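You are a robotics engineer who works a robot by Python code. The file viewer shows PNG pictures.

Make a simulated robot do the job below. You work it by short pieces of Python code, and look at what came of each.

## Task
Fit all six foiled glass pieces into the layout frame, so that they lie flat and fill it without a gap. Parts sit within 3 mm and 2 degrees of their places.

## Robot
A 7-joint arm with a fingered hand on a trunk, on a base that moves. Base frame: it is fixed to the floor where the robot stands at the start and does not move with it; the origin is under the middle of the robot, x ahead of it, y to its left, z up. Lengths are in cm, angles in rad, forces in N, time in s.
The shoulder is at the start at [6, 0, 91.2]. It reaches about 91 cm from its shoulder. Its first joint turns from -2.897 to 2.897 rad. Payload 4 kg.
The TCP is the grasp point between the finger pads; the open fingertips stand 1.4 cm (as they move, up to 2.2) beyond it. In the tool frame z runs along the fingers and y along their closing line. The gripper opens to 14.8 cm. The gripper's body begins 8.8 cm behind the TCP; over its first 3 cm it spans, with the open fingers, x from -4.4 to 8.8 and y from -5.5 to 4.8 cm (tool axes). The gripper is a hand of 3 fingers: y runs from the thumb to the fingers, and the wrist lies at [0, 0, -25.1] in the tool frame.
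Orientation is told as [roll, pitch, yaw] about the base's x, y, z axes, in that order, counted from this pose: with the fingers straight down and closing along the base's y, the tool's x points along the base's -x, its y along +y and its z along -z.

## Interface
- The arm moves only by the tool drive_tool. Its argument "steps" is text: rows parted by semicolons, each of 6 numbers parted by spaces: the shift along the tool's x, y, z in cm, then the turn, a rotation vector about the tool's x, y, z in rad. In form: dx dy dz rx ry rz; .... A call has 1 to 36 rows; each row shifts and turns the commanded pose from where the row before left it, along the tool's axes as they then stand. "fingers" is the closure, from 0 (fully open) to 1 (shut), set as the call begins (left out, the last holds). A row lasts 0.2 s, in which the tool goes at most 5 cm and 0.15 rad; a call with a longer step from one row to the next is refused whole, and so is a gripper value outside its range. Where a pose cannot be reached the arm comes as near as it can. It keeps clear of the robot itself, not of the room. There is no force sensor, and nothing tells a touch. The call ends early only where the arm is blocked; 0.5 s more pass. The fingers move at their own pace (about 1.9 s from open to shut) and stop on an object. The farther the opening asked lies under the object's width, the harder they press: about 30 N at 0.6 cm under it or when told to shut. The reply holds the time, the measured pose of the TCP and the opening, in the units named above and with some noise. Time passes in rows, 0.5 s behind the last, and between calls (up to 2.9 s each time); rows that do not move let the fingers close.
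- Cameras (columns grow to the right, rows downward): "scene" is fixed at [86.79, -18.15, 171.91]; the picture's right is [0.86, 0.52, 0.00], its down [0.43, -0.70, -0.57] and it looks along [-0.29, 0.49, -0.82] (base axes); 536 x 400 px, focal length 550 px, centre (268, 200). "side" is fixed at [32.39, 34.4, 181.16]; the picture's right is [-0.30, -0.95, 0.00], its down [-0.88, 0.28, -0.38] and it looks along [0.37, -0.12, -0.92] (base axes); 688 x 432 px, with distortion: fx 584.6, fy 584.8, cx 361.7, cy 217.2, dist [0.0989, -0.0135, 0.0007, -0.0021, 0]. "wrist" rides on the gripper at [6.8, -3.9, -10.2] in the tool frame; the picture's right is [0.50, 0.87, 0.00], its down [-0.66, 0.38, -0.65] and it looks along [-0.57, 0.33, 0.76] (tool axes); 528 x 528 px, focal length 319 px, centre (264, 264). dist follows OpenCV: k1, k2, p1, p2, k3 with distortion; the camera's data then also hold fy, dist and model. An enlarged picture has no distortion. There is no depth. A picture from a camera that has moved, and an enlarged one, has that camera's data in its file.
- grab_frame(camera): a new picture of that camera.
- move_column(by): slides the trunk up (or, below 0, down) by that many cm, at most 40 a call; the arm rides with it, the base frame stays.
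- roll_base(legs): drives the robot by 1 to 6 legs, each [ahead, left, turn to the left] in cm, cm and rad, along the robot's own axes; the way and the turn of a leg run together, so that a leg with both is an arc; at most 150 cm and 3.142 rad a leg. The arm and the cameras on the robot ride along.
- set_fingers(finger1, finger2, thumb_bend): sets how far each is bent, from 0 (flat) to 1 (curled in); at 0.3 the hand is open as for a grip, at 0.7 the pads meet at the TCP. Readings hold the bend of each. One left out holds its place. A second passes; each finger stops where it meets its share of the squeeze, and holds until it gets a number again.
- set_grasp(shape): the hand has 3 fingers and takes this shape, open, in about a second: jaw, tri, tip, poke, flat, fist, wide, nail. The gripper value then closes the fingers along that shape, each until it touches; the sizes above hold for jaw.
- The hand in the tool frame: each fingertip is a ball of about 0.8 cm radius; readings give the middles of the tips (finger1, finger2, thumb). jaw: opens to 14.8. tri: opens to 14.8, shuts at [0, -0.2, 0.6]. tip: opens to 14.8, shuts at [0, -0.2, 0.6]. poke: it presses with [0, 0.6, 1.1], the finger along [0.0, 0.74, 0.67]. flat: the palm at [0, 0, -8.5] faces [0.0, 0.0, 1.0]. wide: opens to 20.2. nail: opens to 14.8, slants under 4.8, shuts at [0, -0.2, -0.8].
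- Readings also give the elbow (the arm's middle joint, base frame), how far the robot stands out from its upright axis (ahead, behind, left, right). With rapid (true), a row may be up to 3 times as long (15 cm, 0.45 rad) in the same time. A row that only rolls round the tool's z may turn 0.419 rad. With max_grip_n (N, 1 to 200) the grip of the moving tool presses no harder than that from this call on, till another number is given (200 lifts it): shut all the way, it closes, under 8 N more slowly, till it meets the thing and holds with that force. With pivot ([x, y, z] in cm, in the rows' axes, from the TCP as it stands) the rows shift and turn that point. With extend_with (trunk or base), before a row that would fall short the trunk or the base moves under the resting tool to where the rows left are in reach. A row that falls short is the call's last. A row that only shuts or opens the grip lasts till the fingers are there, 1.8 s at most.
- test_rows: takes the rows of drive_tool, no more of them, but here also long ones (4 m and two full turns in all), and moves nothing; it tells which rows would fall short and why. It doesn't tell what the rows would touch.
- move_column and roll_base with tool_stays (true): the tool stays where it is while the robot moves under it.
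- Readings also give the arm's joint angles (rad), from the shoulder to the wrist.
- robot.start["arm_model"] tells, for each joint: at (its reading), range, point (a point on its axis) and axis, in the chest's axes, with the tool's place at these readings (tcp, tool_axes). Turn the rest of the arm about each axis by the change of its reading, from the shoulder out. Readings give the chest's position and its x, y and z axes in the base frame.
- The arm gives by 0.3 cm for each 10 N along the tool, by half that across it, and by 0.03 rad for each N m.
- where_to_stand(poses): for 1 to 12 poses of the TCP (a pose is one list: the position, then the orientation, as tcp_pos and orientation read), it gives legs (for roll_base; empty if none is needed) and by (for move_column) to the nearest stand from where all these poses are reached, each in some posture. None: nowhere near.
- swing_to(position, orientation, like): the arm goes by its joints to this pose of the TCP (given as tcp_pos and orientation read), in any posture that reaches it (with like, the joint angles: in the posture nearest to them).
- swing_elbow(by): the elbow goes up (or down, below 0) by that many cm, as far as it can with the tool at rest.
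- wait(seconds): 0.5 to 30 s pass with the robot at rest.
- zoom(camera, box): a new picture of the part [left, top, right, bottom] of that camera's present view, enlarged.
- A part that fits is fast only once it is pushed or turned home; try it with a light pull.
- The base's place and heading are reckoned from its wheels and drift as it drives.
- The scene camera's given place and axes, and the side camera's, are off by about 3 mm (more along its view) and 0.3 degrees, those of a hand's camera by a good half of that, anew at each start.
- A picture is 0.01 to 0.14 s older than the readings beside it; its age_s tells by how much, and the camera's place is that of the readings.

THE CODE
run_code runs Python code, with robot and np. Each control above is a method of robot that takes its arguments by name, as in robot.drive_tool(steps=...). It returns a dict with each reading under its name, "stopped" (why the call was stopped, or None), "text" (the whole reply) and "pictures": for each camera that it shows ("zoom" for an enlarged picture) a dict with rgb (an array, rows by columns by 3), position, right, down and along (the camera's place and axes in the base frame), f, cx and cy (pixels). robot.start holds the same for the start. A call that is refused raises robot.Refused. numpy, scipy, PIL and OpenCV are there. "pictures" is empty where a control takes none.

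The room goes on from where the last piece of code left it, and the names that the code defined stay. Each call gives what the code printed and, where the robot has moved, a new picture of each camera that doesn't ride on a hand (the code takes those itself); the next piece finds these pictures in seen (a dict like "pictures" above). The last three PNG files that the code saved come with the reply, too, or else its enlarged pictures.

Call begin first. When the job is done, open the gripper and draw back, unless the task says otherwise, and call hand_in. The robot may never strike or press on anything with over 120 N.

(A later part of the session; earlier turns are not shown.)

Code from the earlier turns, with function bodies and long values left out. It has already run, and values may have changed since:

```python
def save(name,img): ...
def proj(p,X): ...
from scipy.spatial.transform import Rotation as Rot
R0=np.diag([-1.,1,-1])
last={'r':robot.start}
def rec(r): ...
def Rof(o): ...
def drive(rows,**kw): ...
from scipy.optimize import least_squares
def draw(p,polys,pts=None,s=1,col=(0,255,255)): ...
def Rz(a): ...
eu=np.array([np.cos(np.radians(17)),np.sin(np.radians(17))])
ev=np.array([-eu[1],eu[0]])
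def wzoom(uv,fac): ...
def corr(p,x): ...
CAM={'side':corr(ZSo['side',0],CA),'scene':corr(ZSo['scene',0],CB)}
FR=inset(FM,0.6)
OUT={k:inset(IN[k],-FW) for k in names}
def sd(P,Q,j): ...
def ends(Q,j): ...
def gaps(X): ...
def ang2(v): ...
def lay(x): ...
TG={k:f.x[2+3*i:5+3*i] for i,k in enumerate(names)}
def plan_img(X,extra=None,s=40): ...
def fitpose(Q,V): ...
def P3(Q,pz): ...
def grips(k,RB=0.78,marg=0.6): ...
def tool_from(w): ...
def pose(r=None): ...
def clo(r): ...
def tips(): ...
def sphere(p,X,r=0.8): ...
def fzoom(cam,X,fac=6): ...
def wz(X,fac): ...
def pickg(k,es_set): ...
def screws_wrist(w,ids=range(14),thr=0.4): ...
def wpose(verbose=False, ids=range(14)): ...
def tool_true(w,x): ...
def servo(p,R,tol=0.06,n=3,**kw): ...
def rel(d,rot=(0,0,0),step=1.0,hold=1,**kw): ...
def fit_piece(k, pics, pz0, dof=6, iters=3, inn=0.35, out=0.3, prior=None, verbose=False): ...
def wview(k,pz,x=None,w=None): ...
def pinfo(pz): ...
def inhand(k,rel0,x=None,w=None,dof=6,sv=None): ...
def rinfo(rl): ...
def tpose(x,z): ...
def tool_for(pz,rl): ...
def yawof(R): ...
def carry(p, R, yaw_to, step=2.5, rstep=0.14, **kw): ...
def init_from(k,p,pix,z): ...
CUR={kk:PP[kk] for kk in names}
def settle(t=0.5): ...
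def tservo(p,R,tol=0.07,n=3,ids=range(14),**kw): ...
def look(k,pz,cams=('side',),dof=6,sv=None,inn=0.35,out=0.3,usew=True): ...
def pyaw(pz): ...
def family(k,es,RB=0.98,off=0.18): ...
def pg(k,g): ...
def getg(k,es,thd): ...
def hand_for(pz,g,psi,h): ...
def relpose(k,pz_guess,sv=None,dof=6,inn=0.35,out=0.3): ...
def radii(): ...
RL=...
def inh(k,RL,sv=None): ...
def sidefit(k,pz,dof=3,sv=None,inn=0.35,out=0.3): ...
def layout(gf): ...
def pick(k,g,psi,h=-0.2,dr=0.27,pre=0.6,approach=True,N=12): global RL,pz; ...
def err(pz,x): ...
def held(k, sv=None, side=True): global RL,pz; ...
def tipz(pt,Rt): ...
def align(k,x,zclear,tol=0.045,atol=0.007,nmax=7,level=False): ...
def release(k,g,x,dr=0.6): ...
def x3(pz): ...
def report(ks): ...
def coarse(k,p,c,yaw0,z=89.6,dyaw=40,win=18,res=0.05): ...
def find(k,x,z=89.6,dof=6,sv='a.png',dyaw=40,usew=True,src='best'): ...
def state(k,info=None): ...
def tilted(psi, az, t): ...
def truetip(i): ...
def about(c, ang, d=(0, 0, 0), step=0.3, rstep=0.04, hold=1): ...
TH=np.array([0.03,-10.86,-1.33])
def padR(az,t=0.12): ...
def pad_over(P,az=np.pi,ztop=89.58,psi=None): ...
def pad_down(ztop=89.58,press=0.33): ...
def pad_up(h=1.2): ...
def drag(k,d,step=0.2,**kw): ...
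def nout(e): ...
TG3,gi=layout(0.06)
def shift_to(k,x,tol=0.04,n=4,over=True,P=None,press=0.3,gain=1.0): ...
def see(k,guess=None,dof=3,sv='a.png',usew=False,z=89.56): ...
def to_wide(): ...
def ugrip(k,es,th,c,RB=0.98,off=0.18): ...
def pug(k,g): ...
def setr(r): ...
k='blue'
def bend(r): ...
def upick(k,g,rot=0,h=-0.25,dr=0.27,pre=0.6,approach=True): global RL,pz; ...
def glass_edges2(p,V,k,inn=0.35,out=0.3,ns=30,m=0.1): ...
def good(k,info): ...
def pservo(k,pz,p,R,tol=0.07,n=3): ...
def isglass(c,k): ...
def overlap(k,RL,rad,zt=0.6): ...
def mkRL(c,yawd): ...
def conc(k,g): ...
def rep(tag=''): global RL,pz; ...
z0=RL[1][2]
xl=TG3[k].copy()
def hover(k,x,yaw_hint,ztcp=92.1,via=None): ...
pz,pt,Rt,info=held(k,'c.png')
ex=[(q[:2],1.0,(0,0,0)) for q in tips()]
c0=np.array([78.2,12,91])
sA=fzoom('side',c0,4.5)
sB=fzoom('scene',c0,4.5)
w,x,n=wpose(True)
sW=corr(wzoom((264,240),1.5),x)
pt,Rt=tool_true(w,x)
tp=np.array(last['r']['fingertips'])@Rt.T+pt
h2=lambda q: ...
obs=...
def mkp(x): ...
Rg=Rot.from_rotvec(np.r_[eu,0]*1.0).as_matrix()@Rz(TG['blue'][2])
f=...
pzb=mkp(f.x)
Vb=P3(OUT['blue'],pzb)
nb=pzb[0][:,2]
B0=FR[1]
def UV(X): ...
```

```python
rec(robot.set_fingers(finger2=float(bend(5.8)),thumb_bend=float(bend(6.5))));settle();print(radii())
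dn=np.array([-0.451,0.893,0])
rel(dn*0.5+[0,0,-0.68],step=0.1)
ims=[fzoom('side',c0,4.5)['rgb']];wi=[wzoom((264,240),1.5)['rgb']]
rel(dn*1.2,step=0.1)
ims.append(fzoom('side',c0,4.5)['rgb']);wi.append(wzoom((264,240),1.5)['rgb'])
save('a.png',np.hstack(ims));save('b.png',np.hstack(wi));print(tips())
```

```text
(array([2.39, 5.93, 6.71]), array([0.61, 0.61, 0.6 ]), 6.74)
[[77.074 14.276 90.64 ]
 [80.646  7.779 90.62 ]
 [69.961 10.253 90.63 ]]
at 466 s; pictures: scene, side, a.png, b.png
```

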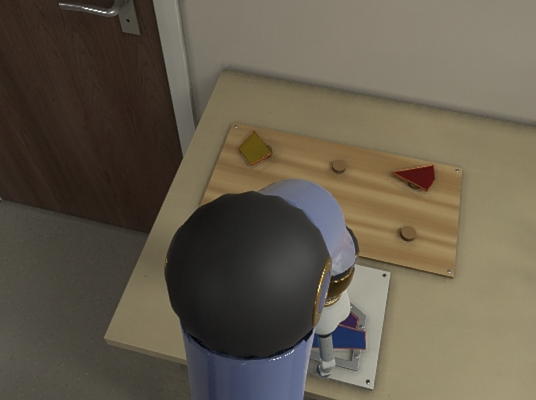

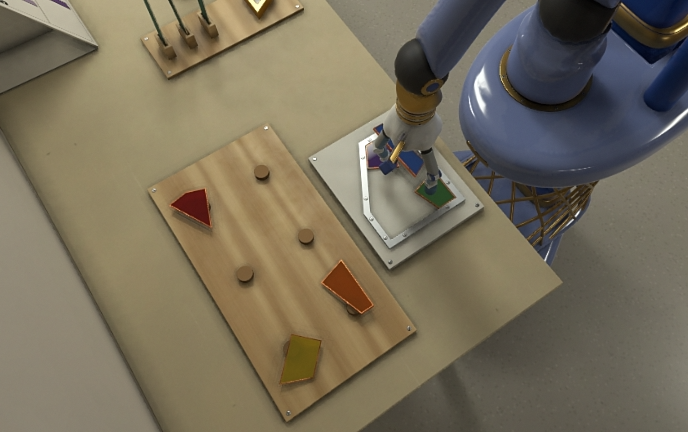

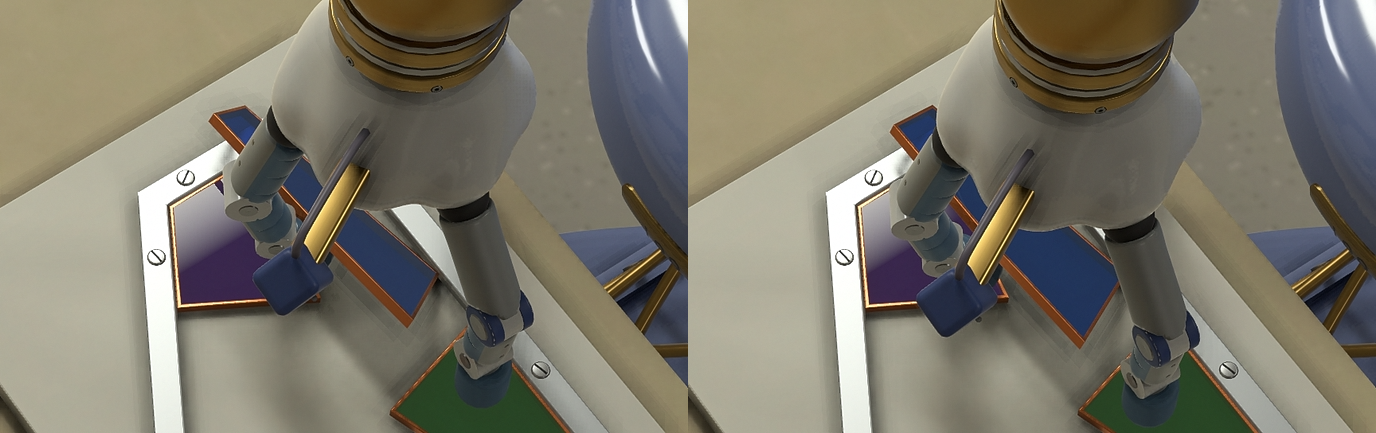

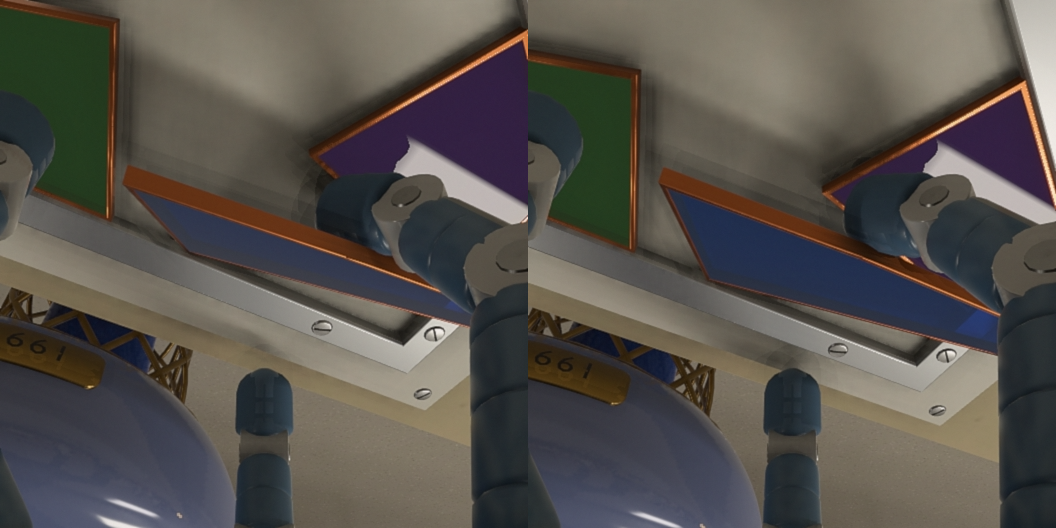

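```python
rel(dn*1.0+[0,0,0.03],step=0.08)
wi=[wzoom((264,240),1.5)['rgb']]
rel(dn*0.8,step=0.08)
wi.append(wzoom((264,240),1.5)['rgb']);save('b.png',np.hstack(wi));print(tips())
```

```text
[[76.148 16.091 90.625]
 [79.721  9.594 90.592]
 [69.036 12.067 90.603]]
at 472 s; pictures: scene, side, b.png
```

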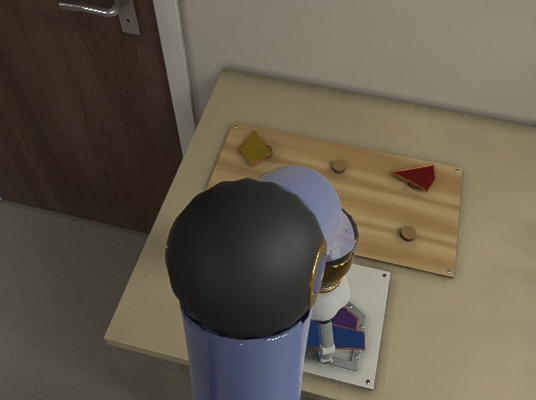

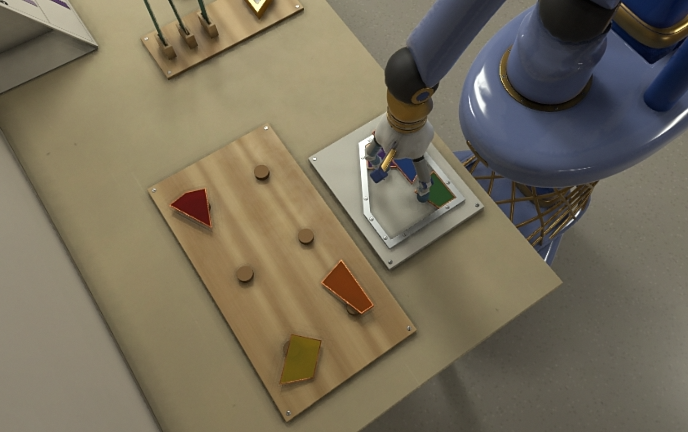

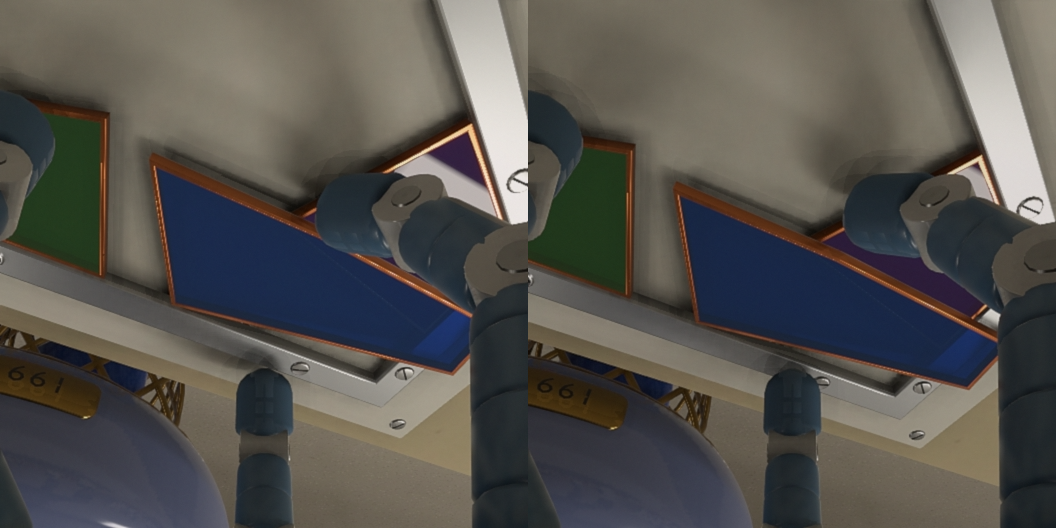

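```python
rel([0,0,3.5],step=0.7)
rec(robot.set_grasp(shape='wide'))
Rt=padR(np.radians(200));carry(np.array([86,19,96.]),Rt,np.radians(200-270));settle()
pz,info=find('blue',[78.5,13,TG['blue'][2]+0.2],z=89.9,dyaw=15,sv='a.png');state('blue',info)
see('purple',sv='b.png');see('green',sv='b.png')
save('c.png',plan_img({kk:x3(CUR[kk]) for kk in('green','purple','blue')}));print(UV(P3(OUT['blue'],CUR['blue'])))
```

```text
blue c [78.447 12.773 90.001] yaw -154.54 deg tilt [-1.34 -4.46] deg | off nominal [1.359 1.164] (1.79) 11.7 deg | z [89.84 90.09 90.39 90.23 89.63] {'n': [[30, 21, 13, 21, 30], [4, 30, 30, 25, 0]], 'med': 0.0025, 'cover': [0.62, 0.65]}
purple c [79.304 16.061 89.56 ] yaw -130.04 deg tilt [0. 0.] deg | off nominal [0.087 0.08 ] (0.12) 0.04 deg | z [89.56 89.56 89.56 89.56] {'n': [[30, 30, 12, 0]], 'med': 0.0043}
green c [69.666  9.286 89.56 ] yaw 152.65 deg tilt [0. 0.] deg | off nominal [-0.061 -0.119] (0.13) 0.05 deg | z [89.56 89.56 89.56 89.56] {'n': [[30, 30, 30, 30]], 'med': 0.0075}
[[ 6.269  4.749]
 [11.396  5.014]
 [18.353  4.823]
 [18.912  2.178]
 [ 8.652  0.059]]
at 477 s; pictures: scene, side, a.png, b.png, c.png
```

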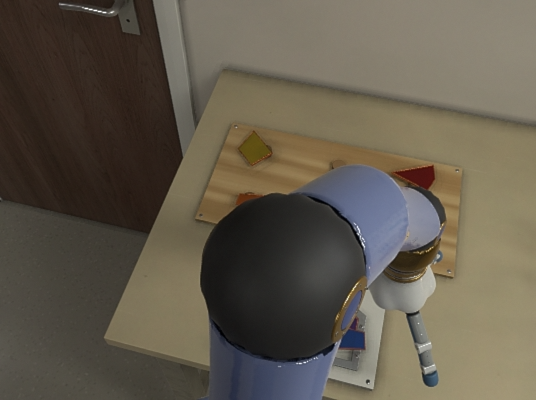

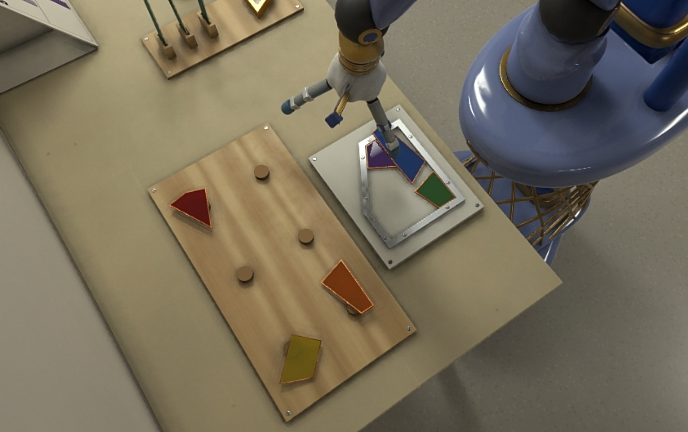

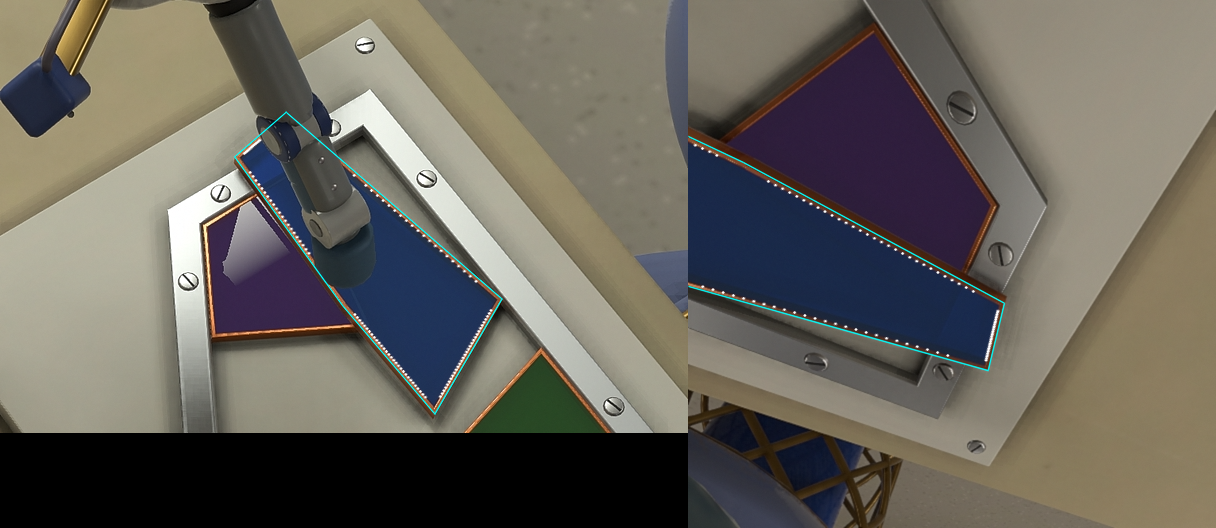

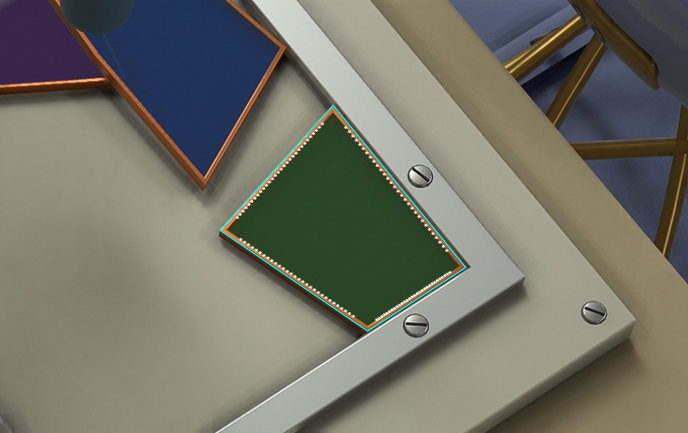

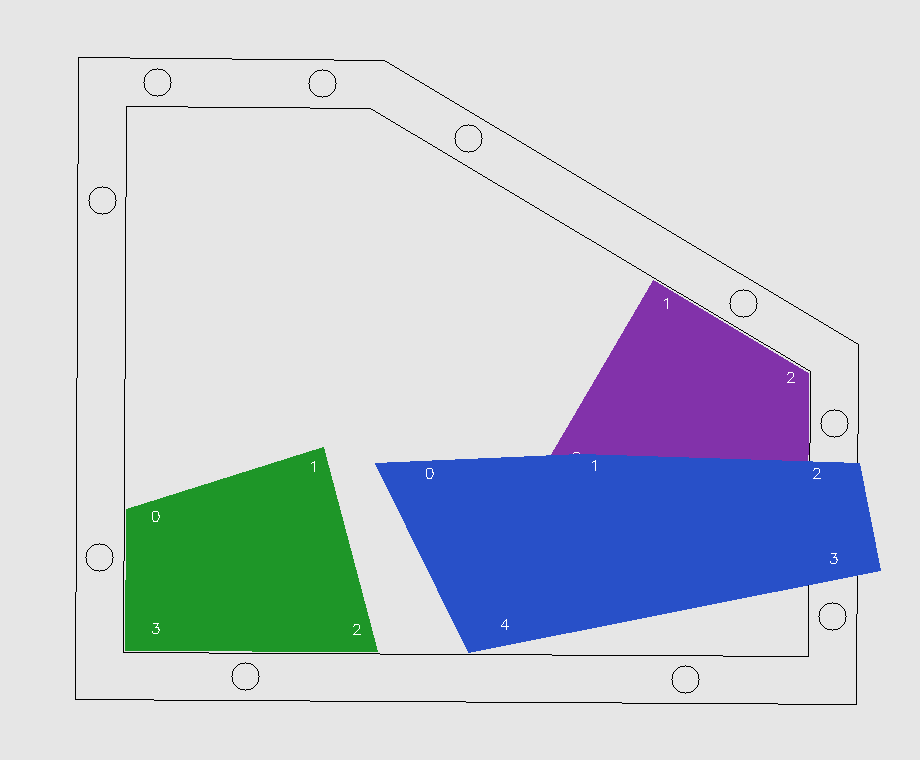

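```python
e1=(FR[0]-FR[1])/np.linalg.norm(FR[0]-FR[1]);e2=np.array([-e1[1],e1[0]])
def XYf(u,v): return B0+u*e1+v*e2
def topz(k,P):
    R_,c=CUR[k];n=R_[:,2];return c[2]-((np.array(P)[:2]-c[:2])@n[:2])/n[2]
def see6(k,guess=None,sv='a.png',usew=True):
    pz,info=look(k,CUR[k] if guess is None else guess,dof=6,sv=sv,inn=0.5,out=0.45,usew=usew)
    CUR[k]=pz;state(k,info);print('   uv',UV(P3(OUT[k],pz)).round(2).tolist());return pz
AZ=np.radians(200)
k='blue';P=XYf(14.6,2.3);zt=topz(k,P);print(zt)
pad_over(P,az=AZ,ztop=zt);pad_down(ztop=zt,press=0.3);see6(k)
for j in range(2):
    piv=P3(OUT[k],CUR[k])[4];a_=-np.radians(4.5)
    tp=truetip(2)[0];d=Rz(a_)@(tp-piv)+piv-tp;d[2]=0
    rel(d,step=0.15)
    see6(k,(Rz(a_)@CUR[k][0],Rz(a_)@(CUR[k][1]-piv)+piv))
```

```text
90.04904489494524
  pad at [80.75 12.64 90.72] 3
blue c [78.451 12.765 89.98 ] yaw -154.59 deg tilt [-1.32 -4.29] deg | off nominal [1.363 1.156] (1.79) 11.65 deg | z [89.82 90.07 90.36 90.21 89.62] {'n': [[30, 30, 30, 18, 30], [0, 4, 30, 3, 0]], 'med': 0.0023}
   uv [[6.27, 4.75], [11.4, 5.01], [18.36, 4.81], [18.91, 2.16], [8.65, 0.05]]
blue c [78.445 12.76  89.994] yaw -154.72 deg tilt [-1.29 -4.37] deg | off nominal [1.357 1.151] (1.78) 11.52 deg | z [89.84 90.08 90.37 90.22 89.63] {'n': [[30, 30, 30, 19, 30], [0, 4, 30, 3, 0]], 'med': 0.0015}
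   uv [[6.27, 4.76], [11.4, 5.0], [18.35, 4.79], [18.9, 2.15], [8.64, 0.06]]
blue c [78.47  12.759 89.97 ] yaw -154.66 deg tilt [-1.3  -4.47] deg | off nominal [1.382 1.15 ] (1.80) 11.57 deg | z [89.82 90.06 90.35 90.2  89.6 ] {'n': [[30, 30, 30, 23, 30], [0, 3, 30, 2, 0]], 'med': 0.0023}
   uv [[6.29, 4.74], [11.42, 5.0], [18.38, 4.79], [18.93, 2.14], [8.66, 0.05]]
at 483 s; pictures: scene, side, a.png
```

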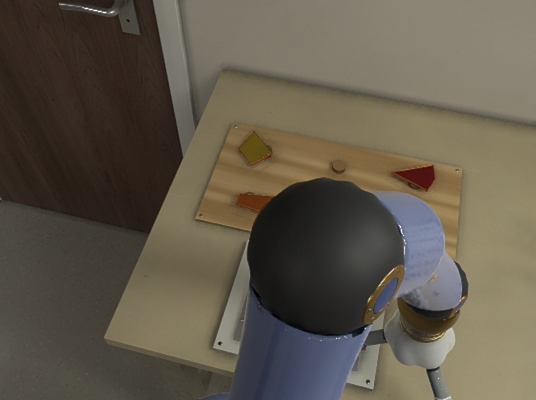

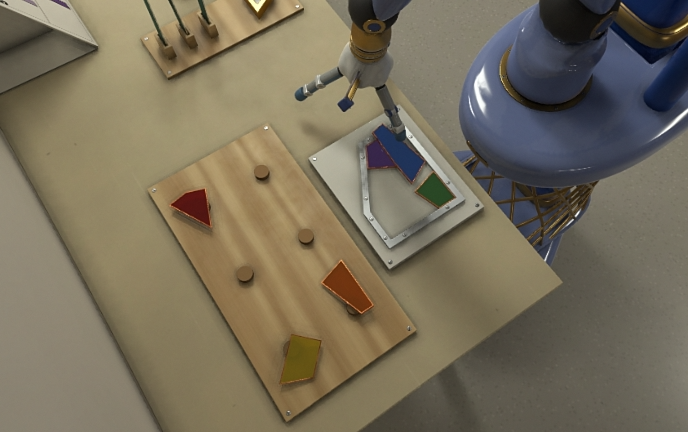

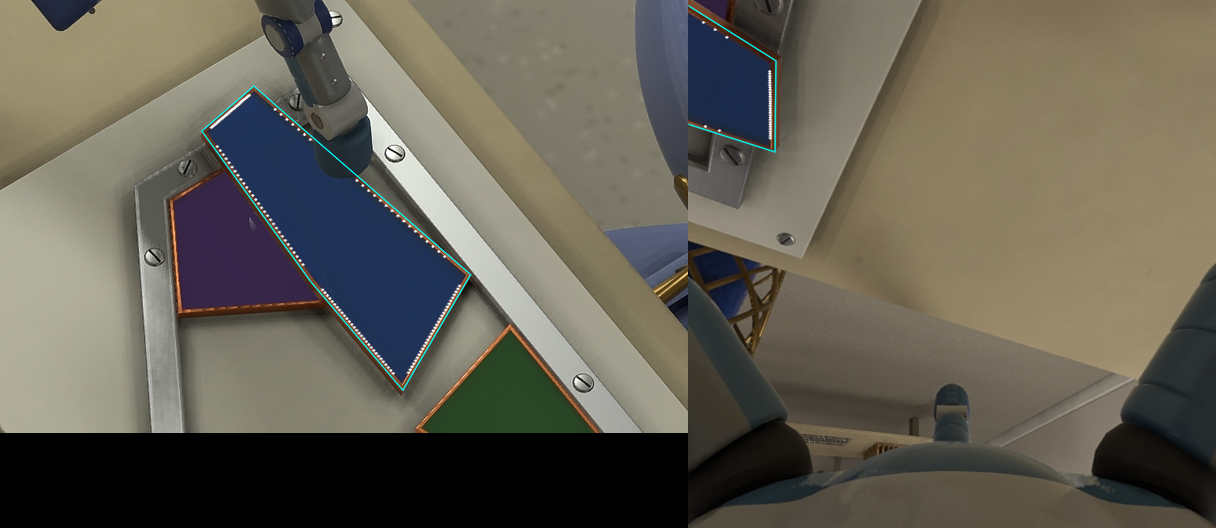

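```python
pad_up(1.0)
def tip_to(P,z,az=None,n=2,tol=0.08):
    Rt=padR(AZ if az is None else az);p=np.r_[P[:2],z]-Rt@TH
    return tservo(p,Rt,n=n,tol=tol)[0]+Rt@TH
def tipnow():
    w,x,n=wpose();pt,Rr=tool_true(w,x);return Rr@TH+pt
P=XYf(15.9,6.2)
rel(np.r_[P-tipnow()[:2],0],step=1.0);print(tip_to(P,91.2));rel([0,0,-0.58],step=0.2);print(tip_to(P,90.62))
see6(k)
for j in range(2):
    rel([*(-e2*0.65),0],step=0.12);piv=P3(OUT[k],CUR[k])[4];a_=-np.radians(2.5 if j==0 else 5)
    see6(k,(Rz(a_)@CUR[k][0],Rz(a_)@(CUR[k][1]-piv)+piv));print(UV(tipnow()),tipnow())
```

```text
[80.798 16.766 91.171]
[80.751 16.798 90.575]
blue c [78.467 12.76  89.973] yaw -154.64 deg tilt [-1.44 -4.22] deg | off nominal [1.378 1.151] (1.80) 11.59 deg | z [89.8  90.05 90.36 90.21 89.61] {'n': [[30, 22, 28, 30, 30], [0, 0, 30, 0, 0]], 'med': 0.0026}
   uv [[6.29, 4.74], [11.41, 5.0], [18.37, 4.79], [18.92, 2.15], [8.66, 0.05]]
blue c [78.47  12.757 89.967] yaw -154.66 deg tilt [-1.43 -4.23] deg | off nominal [1.381 1.148] (1.80) 11.57 deg | z [89.8  90.05 90.35 90.21 89.61] {'n': [[30, 16, 16, 30, 30], [0, 0, 30, 0, 0]], 'med': 0.0024}
   uv [[6.29, 4.74], [11.42, 4.99], [18.37, 4.79], [18.93, 2.14], [8.66, 0.05]]
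[[15.905  5.585]] [80.989 16.243 90.742]
blue c [78.39  12.492 89.962] yaw -160.59 deg tilt [-1.78 -4.1 ] deg | off nominal [1.301 0.883] (1.57) 5.64 deg | z [89.8  90.05 90.34 90.19 89.6 ] {'n': [[30, 15, 20, 30, 30], [0, 0, 30, 0, 0]], 'med': 0.0028}
   uv [[6.35, 5.14], [11.48, 4.86], [18.38, 3.94], [18.66, 1.25], [8.23, 0.23]]
[[15.826  4.935]] [81.098 15.597 90.654]
at 492 s; pictures: scene, side, a.png
```

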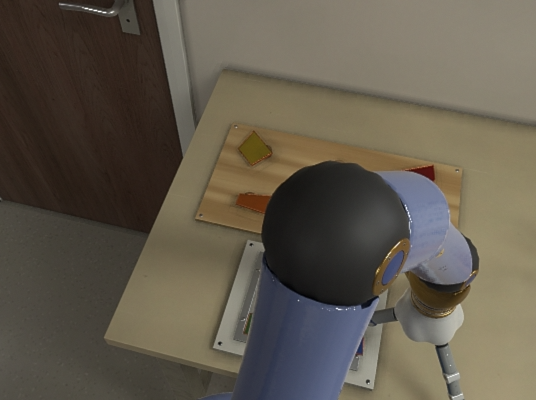

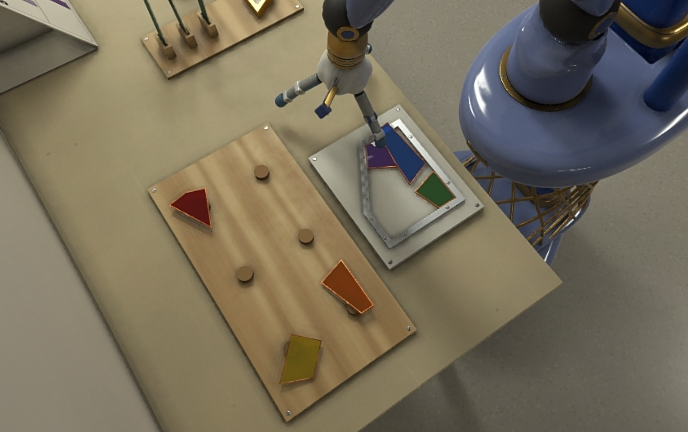

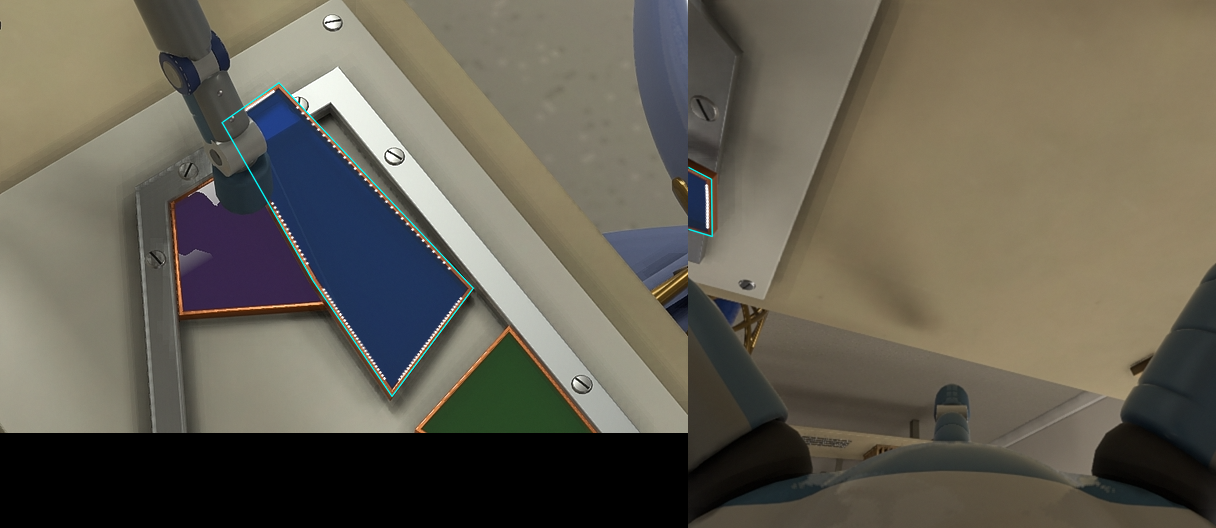

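```python
def pushed(k,dyaw=0,d=(0,0)):
    R_,c=CUR[k];return see6(k,(Rz(np.radians(dyaw))@R_,c+[d[0],d[1],0]))
rel([*(-e2*0.55),0],step=0.1);pushed(k,-4.5,-e2*0.15-e1*0.1);print(UV(tipnow()),tipnow())
see('purple',sv='b.png')
save('c.png',plan_img({kk:x3(CUR[kk]) for kk in('green','purple','blue')}))
```

```text
blue c [78.295 12.162 89.964] yaw -167.22 deg tilt [-2.16 -3.93] deg | off nominal [1.207 0.553] (1.33) -0.99 deg | z [89.82 90.05 90.33 90.18 89.61] {'n': [[30, 15, 25, 30, 30], [0, 0, 30, 0, 0]], 'med': 0.0029}
   uv [[6.49, 5.53], [11.55, 4.66], [18.29, 2.95], [18.26, 0.24], [7.78, 0.43]]
[[15.803  4.323]] [81.252 15.004 90.601]
purple c [79.303 16.059 89.56 ] yaw -129.92 deg tilt [0. 0.] deg | off nominal [0.086 0.078] (0.12) 0.15 deg | z [89.56 89.56 89.56 89.56] {'n': [[30, 27, 13, 2]], 'med': 0.0029}
at 494 s; pictures: scene, side, a.png, b.png, c.png
```

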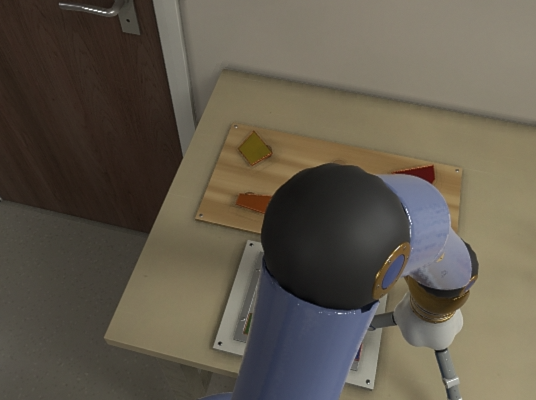

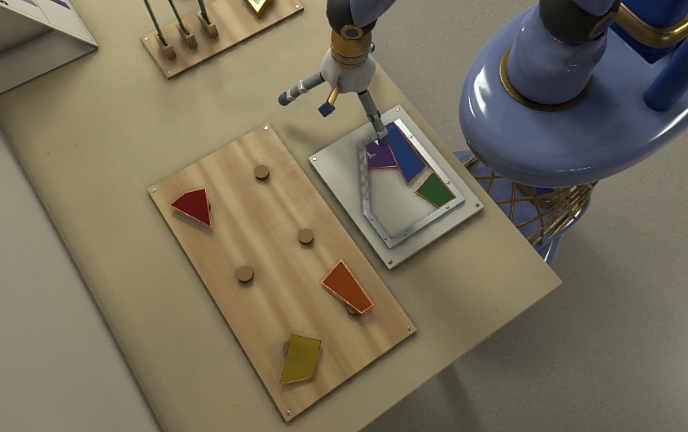

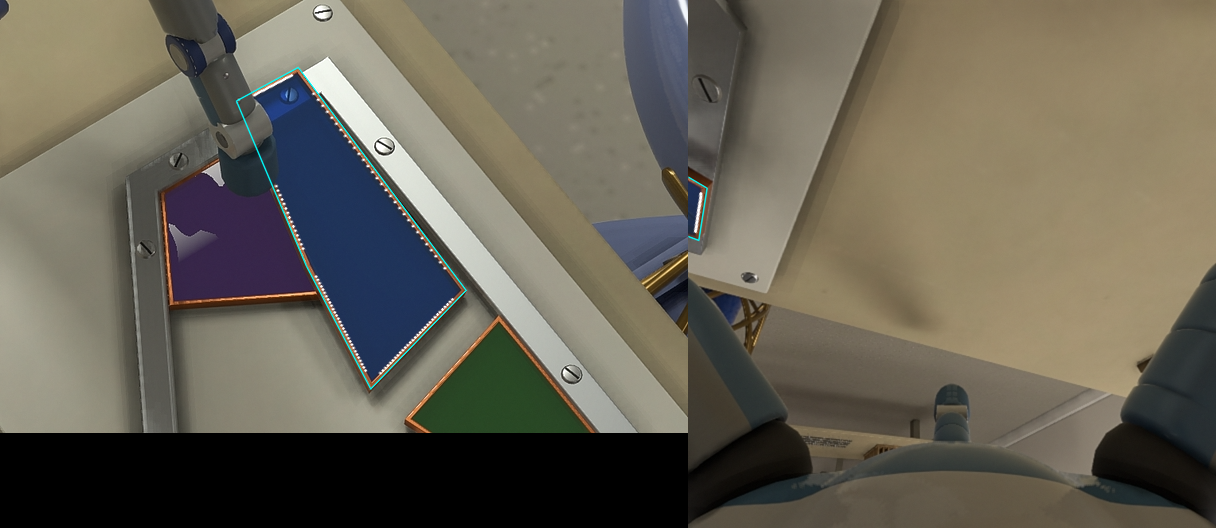

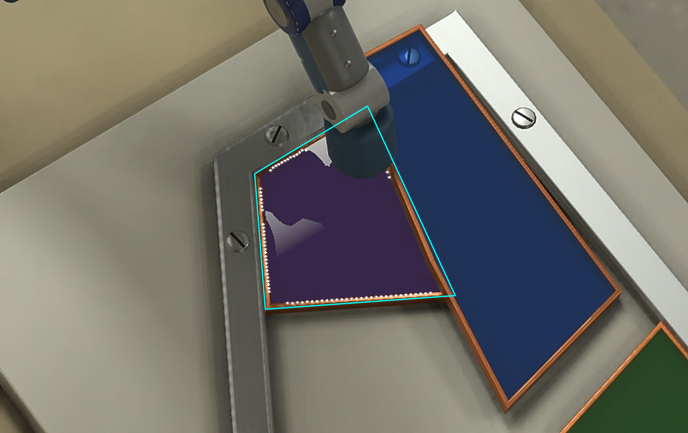

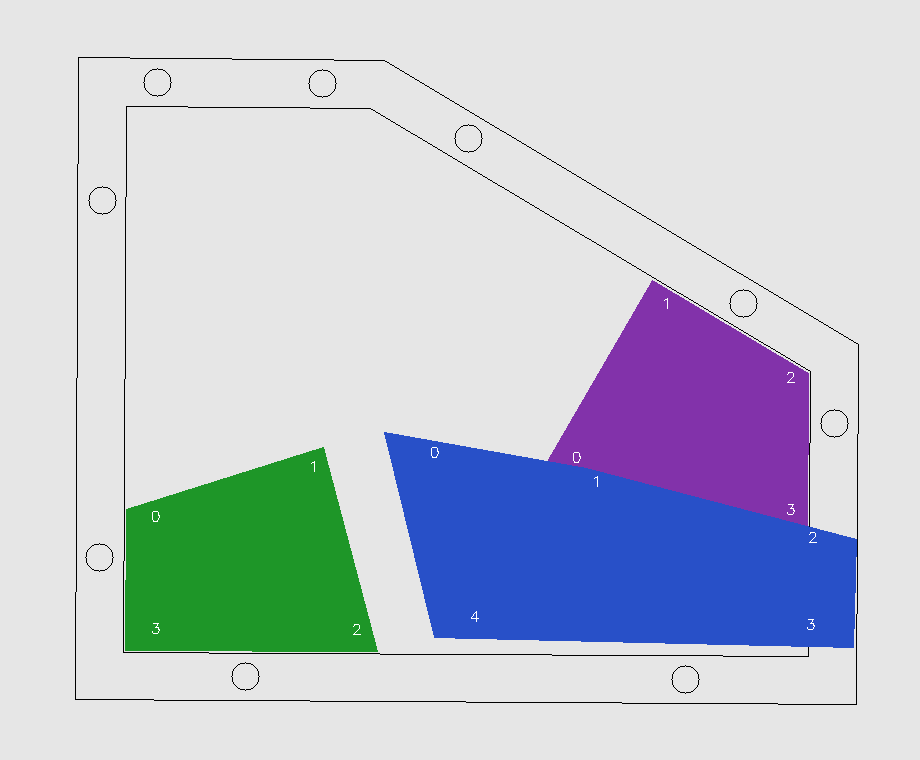

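```python
rel([*(e2*0.4),0],step=0.2,hold=0);rel([0,0,1.3],step=0.5)
P=XYf(19.6,2.2)
rel(np.r_[P-tipnow()[:2],0],step=1.0);print(tip_to(P,91.3));rel([0,0,-0.68],step=0.2);t=tip_to(P,90.62);print(t,UV(t))
for j in range(2):
    rel([*(-e1*0.6-e2*0.03),0],step=0.1);pushed(k,0,-e1*(0.2 if j==0 else 0.55));print(UV(tipnow()),tipnow())
```

```text
[85.478 14.171 91.164]
[85.364 14.212 90.476] [[19.516  2.387]]
blue c [78.001 12.191 90.284] yaw -167.31 deg tilt [-1.58 -4.18] deg | off nominal [0.913 0.582] (1.08) -1.08 deg | z [90.21 90.39 90.61 90.44 89.95] {'n': [[30, 30, 13, 30, 30], [0, 0, 0, 0, 0]], 'med': 0.002}
   uv [[6.22, 5.65], [11.28, 4.77], [18.02, 3.05], [17.98, 0.35], [7.5, 0.55]]
[[19.036  2.351]] [84.914 14.041 90.615]
blue c [77.346 11.959 90.241] yaw -166.47 deg tilt [-1.5  -3.66] deg | off nominal [0.258 0.351] (0.44) -0.23 deg | z [90.15 90.33 90.54 90.39 89.94] {'n': [[30, 30, 11, 30, 30], [0, 0, 0, 0, 0]], 'med': 0.0019}
   uv [[5.48, 5.53], [10.55, 4.73], [17.32, 3.1], [17.32, 0.4], [6.84, 0.45]]
[[18.299  2.284]] [84.226 13.765 90.486]
at 505 s; pictures: scene, side, a.png
```

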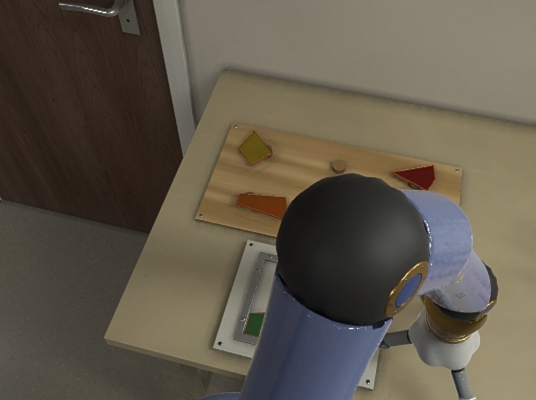

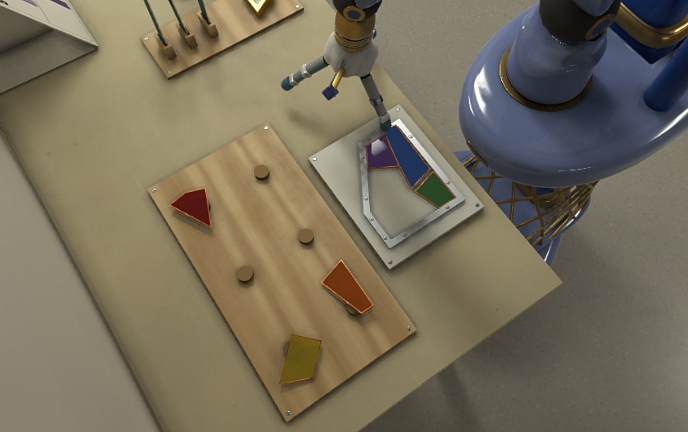

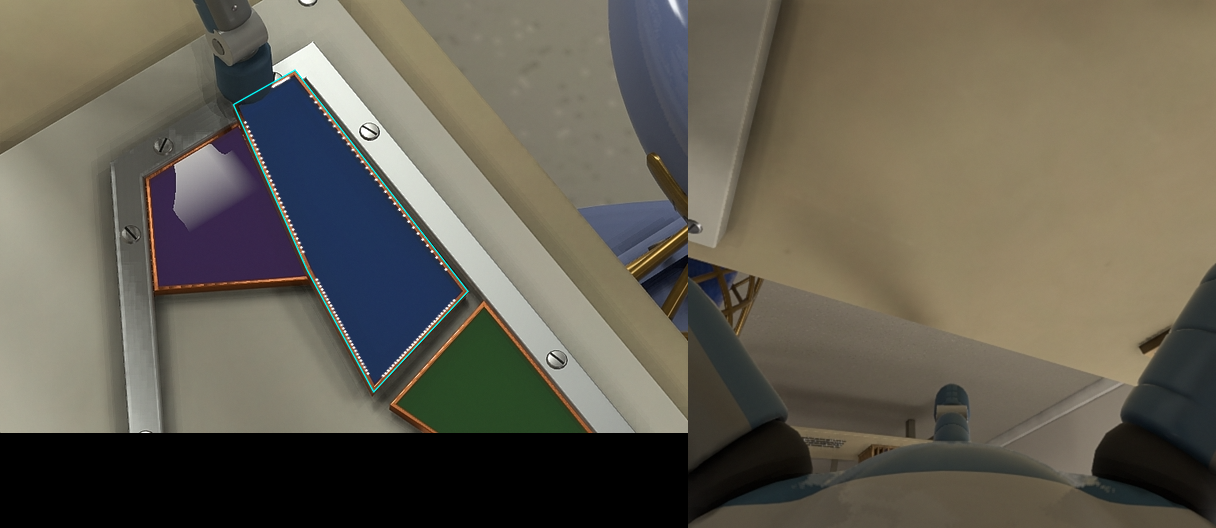

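```python
def see6(k,guess=None,sv='a.png',usew=True,zlow=89.58):
    pz,info=look(k,CUR[k] if guess is None else guess,dof=6,sv=sv,inn=0.5,out=0.45,usew=usew)
    if zlow and (not usew or sum(info['n'][1])<60):
        d=pz[1]-CAM['side']['position'];pz=(pz[0],pz[1]+d*(zlow-P3(OUT[k],pz)[:,2].min())/d[2])
    CUR[k]=pz;state(k,info);print('   uv',UV(P3(OUT[k],pz)).round(2).tolist());return pz
see6(k)
rel([*(-e1*0.45-e2*0.12),0.05],step=0.08);pushed(k,0,-e1*0.4);print(UV(tipnow()),tipnow())
```

```text
blue c [77.524 11.87  89.88 ] yaw -166.47 deg tilt [-1.49 -3.65] deg | off nominal [0.436 0.262] (0.51) -0.23 deg | z [89.79 89.97 90.18 90.03 89.58] {'n': [[30, 30, 11, 30, 30], [0, 0, 0, 0, 0]], 'med': 0.002}
   uv [[5.62, 5.39], [10.7, 4.59], [17.47, 2.97], [17.46, 0.26], [6.98, 0.31]]
blue c [77.102 11.625 89.654] yaw -166.82 deg tilt [0.43 0.79] deg | off nominal [0.014 0.016] (0.02) -0.59 deg | z [89.68 89.64 89.58 89.61 89.73] {'n': [[30, 30, 30, 30, 30], [0, 0, 0, 0, 0]], 'med': 0.0025}
   uv [[5.17, 5.32], [10.24, 4.49], [17.0, 2.82], [16.98, 0.11], [6.49, 0.22]]
[[17.955  2.129]] [83.942 13.518 90.643]
at 506 s; pictures: scene, side, a.png
```

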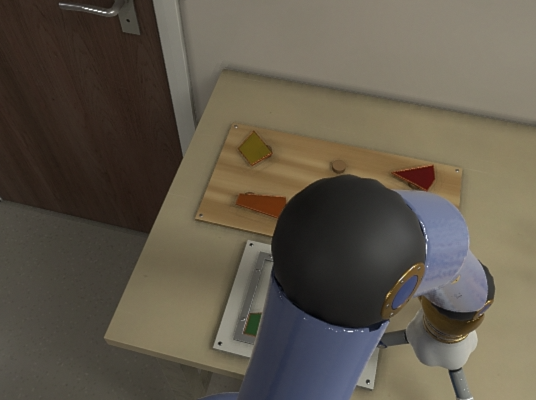

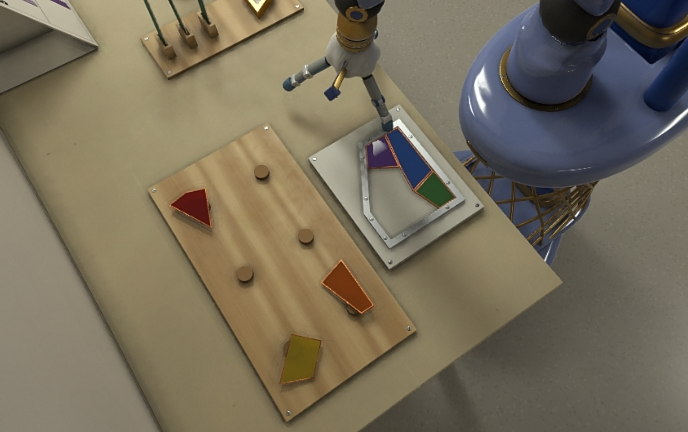

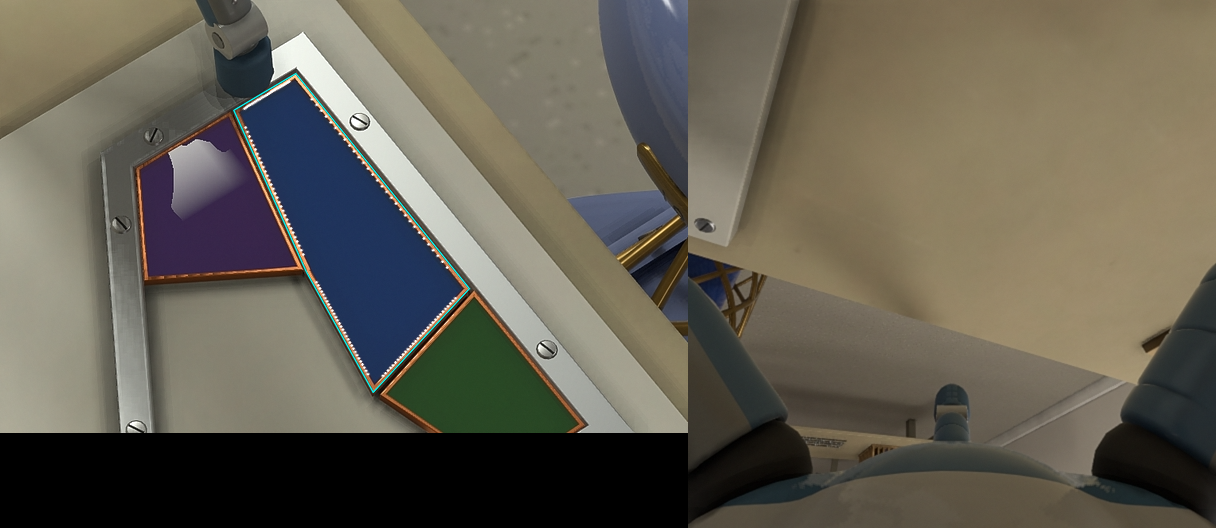

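```python
rel([*(e1*0.2),0.3],step=0.2,hold=0);rel([0,0,0.9],step=0.5)
see(k);print(last['r']['trunk travel left (down, up)'],last['r']['chest position'])
pad_over(XYf(8.3,2.6),az=AZ);pad_down()
for j in range(2):
    drag(k,-e2*0.17+e1*0.06,step=0.08);report(['blue'])
pad_up();see('green');see('purple');see('blue');report(['green','purple','blue'])
```

```text
blue c [77.131 11.623 89.56 ] yaw -166.63 deg tilt [0. 0.] deg | off nominal [0.043 0.014] (0.05) -0.39 deg | z [89.56 89.56 89.56 89.56 89.56] {'n': [[30, 30, 30, 30, 30]], 'med': 0.0127}
[-54.6, 4.4] [85.24, -21.44, 111.08]
  pad at [74.63 11.06 90.26] 5
blue c [77.091 11.532 89.56 ] yaw -166.22 deg tilt [0. 0.] deg | off nominal [ 0.002 -0.077] (0.08) 0.01 deg | z [89.56 89.56 89.56 89.56 89.56] {'n': [[30, 30, 27, 6, 30]], 'med': 0.0061}
   (('blue', 'F0'), array([0.087, 0.09 ]))
   (('blue', 'F4'), array([0.174, 0.172]))
blue c [77.152 11.531 89.56 ] yaw -166.03 deg tilt [0. 0.] deg | off nominal [ 0.064 -0.078] (0.10) 0.2 deg | z [89.56 89.56 89.56 89.56 89.56] {'n': [[30, 30, 30, 5, 30]], 'med': 0.0071}
   (('blue', 'F0'), array([0.089, 0.057]))
   (('blue', 'F4'), array([0.117, 0.106]))
green c [69.666  9.284 89.56 ] yaw 152.65 deg tilt [0. 0.] deg | off nominal [-0.06 -0.12] (0.13) 0.05 deg | z [89.56 89.56 89.56 89.56] {'n': [[30, 30, 30, 30]], 'med': 0.007}
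purple c [79.303 16.062 89.56 ] yaw -130.21 deg tilt [0. 0.] deg | off nominal [0.085 0.081] (0.12) -0.14 deg | z [89.56 89.56 89.56 89.56] {'n': [[30, 30, 16, 30]], 'med': 0.0099}
blue c [77.153 11.528 89.56 ] yaw -166.04 deg tilt [0. 0.] deg | off nominal [ 0.065 -0.081] (0.10) 0.19 deg | z [89.56 89.56 89.56 89.56 89.56] {'n': [[30, 30, 30, 4, 30]], 'med': 0.0071}
   (('blue', 'F0'), array([0.084, 0.054]))
   (('green', 'F0'), array([0.048, 0.045]))
   (('green', 'F1'), array([0.067, 0.064]))
   (('purple', 'F3'), array([0.048, 0.066]))
   (('purple', 'F4'), array([0.038, 0.058]))
   (('blue', 'F4'), array([0.117, 0.107]))
   (('purple', 'blue'), array([0.183, 0.221]))
   (('blue', 'green'), array([0.173, 0.167]))
at 516 s; pictures: scene, side, a.png
```

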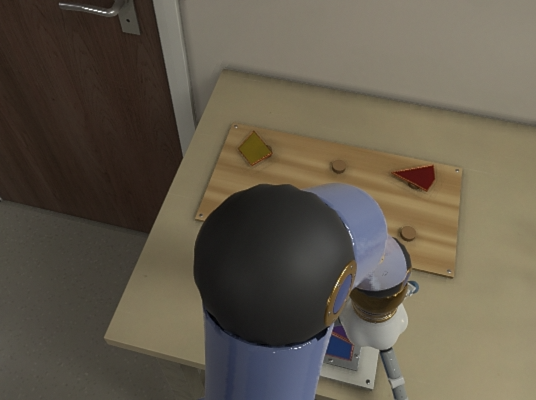

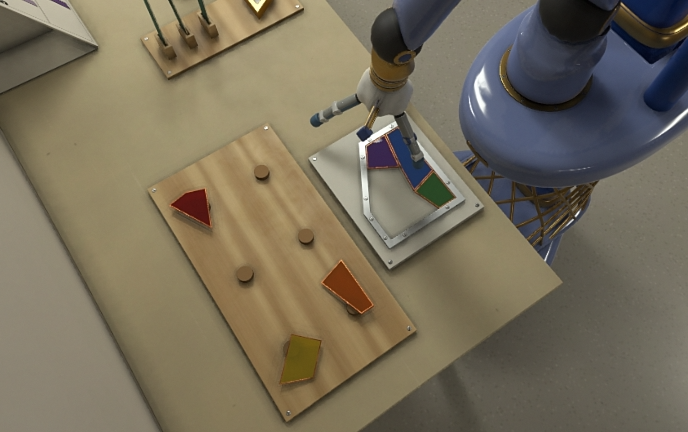

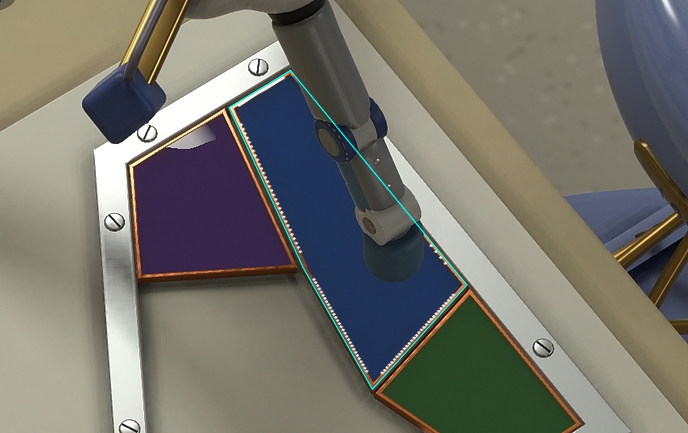

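```python
def search(k,es,ths,rmin=1.8,rmax=5.5,mmin=0.8,bmin=0.15):
    out=[]
    for th in ths:
        for cx in np.arange(-3,3.01,0.2):
            for cy in np.arange(-3,3.01,0.2):
                g_=ugrip(k,es,np.radians(th),[cx,cy])
                if g_['r'].min()<rmin or g_['r'].max()>rmax or g_['mg'].min()<mmin or g_['bary'].min()<bmin: continue
                f_,m=conc(k,g_);g_['conc']=m;g_['f']=f_
                out.append((np.abs(g_['mis']).max()+8*abs(m)+1.0*np.ptp(g_['r'])-10*g_['bary'].min(),g_))
    out.sort(key=lambda t:t[0]);return [o[1] for o in out]
for kk,es,ths in [('yellow',(2,3,0),range(34,52,2)),('yellow',(2,3,1),range(-4,8,2)),('yellow',(1,3,0),range(55,68,2)),('red',(1,2,0),range(-14,2,2)),('red',(0,1,3),range(92,108,2)),('orange',(0,2,3),range(108,122,2))]:
    G=search(kk,es,ths)
    for g_ in G[:2]: pg(kk,g_);print('      conc',round(g_['conc'],2),g_['f'].round(2))
    if not G: print(kk,es,'none')
```

```text
yellow [2, 3, 0] th 42 c [0. 1.] r [3.974 2.251 4.862] mis [ 19.  11. -19.] mg [1.15 3.27 1.72] bary [0.32 0.33 0.35] z [89.07 90.45 90.41]
      conc 0.0 [1.   0.37 0.93]
yellow [2, 3, 0] th 42 c [0.  0.8] r [4.    2.43  4.759] mis [ 19.  11. -19.] mg [0.94 3.33 1.58] bary [0.3  0.36 0.34] z [89.05 90.46 90.39]
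      conc -0.05 [1.   0.37 0.93]
yellow [2, 3, 1] th 2 c [-0.4  0. ] r [3.726 3.788 3.661] mis [-21. -29.  30.] mg [2.33 1.72 1.69] bary [0.32 0.35 0.33] z [89.29 90.81 89.5 ]
      conc 0.02 [0.01 1.   1.  ]
yellow [2, 3, 1] th 2 c [ 0.  -0.2] r [4.178 3.77  3.677] mis [-21. -29.  30.] mg [2.31 1.28 1.23] bary [0.38 0.31 0.31] z [89.29 90.88 89.57]
      conc -0.0 [0.01 1.   1.  ]
yellow [1, 3, 0] th 61 c [ 0.4 -0.4] r [3.704 3.762 3.558] mis [-31.  30.  -0.] mg [0.87 2.79 2.33] bary [0.32 0.38 0.3 ] z [89.06 90.38 90.53]
      conc 0.03 [ 1.    1.   -0.01]
yellow [1, 3, 0] th 61 c [ 0.6 -0.6] r [3.61  3.854 3.286] mis [-31.  30.  -0.] mg [1.19 3.02 2.25] bary [0.34 0.4  0.26] z [89.11 90.41 90.52]
      conc -0.06 [ 1.    1.   -0.01]
red [1, 2, 0] th -8 c [0.  0.6] r [2.363 3.513 3.625] mis [ 9. -4. -4.] mg [3.69 0.8  3.1 ] bary [0.34 0.25 0.41] z [90.19 90.19 90.19]
      conc 0.11 [0.9  0.77 1.  ]
red [1, 2, 0] th -8 c [-0.2  0.6] r [2.224 3.693 3.61 ] mis [ 9. -4. -4.] mg [3.82 0.88 3.3 ] bary [0.31 0.28 0.41] z [90.19 90.19 90.19]
      conc 0.13 [0.9  0.77 1.  ]
red [0, 1, 3] th 100 c [ 0.2 -0.8] r [2.33  3.496 3.477] mis [-16.  -3.  15.] mg [3.23 3.91 0.92] bary [0.26 0.45 0.29] z [90.19 90.19 90.19]
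      conc -0.0 [0.67 1.   0.74]
red [0, 1, 3] th 100 c [ 0.4 -0.8] r [2.345 3.633 3.271] mis [-16.  -3.  15.] mg [3.04 3.76 0.96] bary [0.28 0.46 0.26] z [90.19 90.19 90.19]
      conc 0.04 [0.67 1.   0.74]
orange [0, 2, 3] th 114 c [ 0.  -0.4] r [2.468 3.365 5.021] mis [-21.  21.  -9.] mg [3.99 3.19 2.06] bary [0.32 0.4  0.28] z [90.08 90.18 89.02]
      conc -0.01 [1.   0.95 0.3 ]
orange [0, 2, 3] th 114 c [ 0.4 -0.2] r [2.561 3.416 4.571] mis [-21.  21.  -9.] mg [4.4  3.61 2.08] bary [0.36 0.41 0.22] z [90.02 90.11 89.02]
      conc -0.01 [1.   0.95 0.3 ]
at 516 s; pictures: none, as the robot has not moved
```

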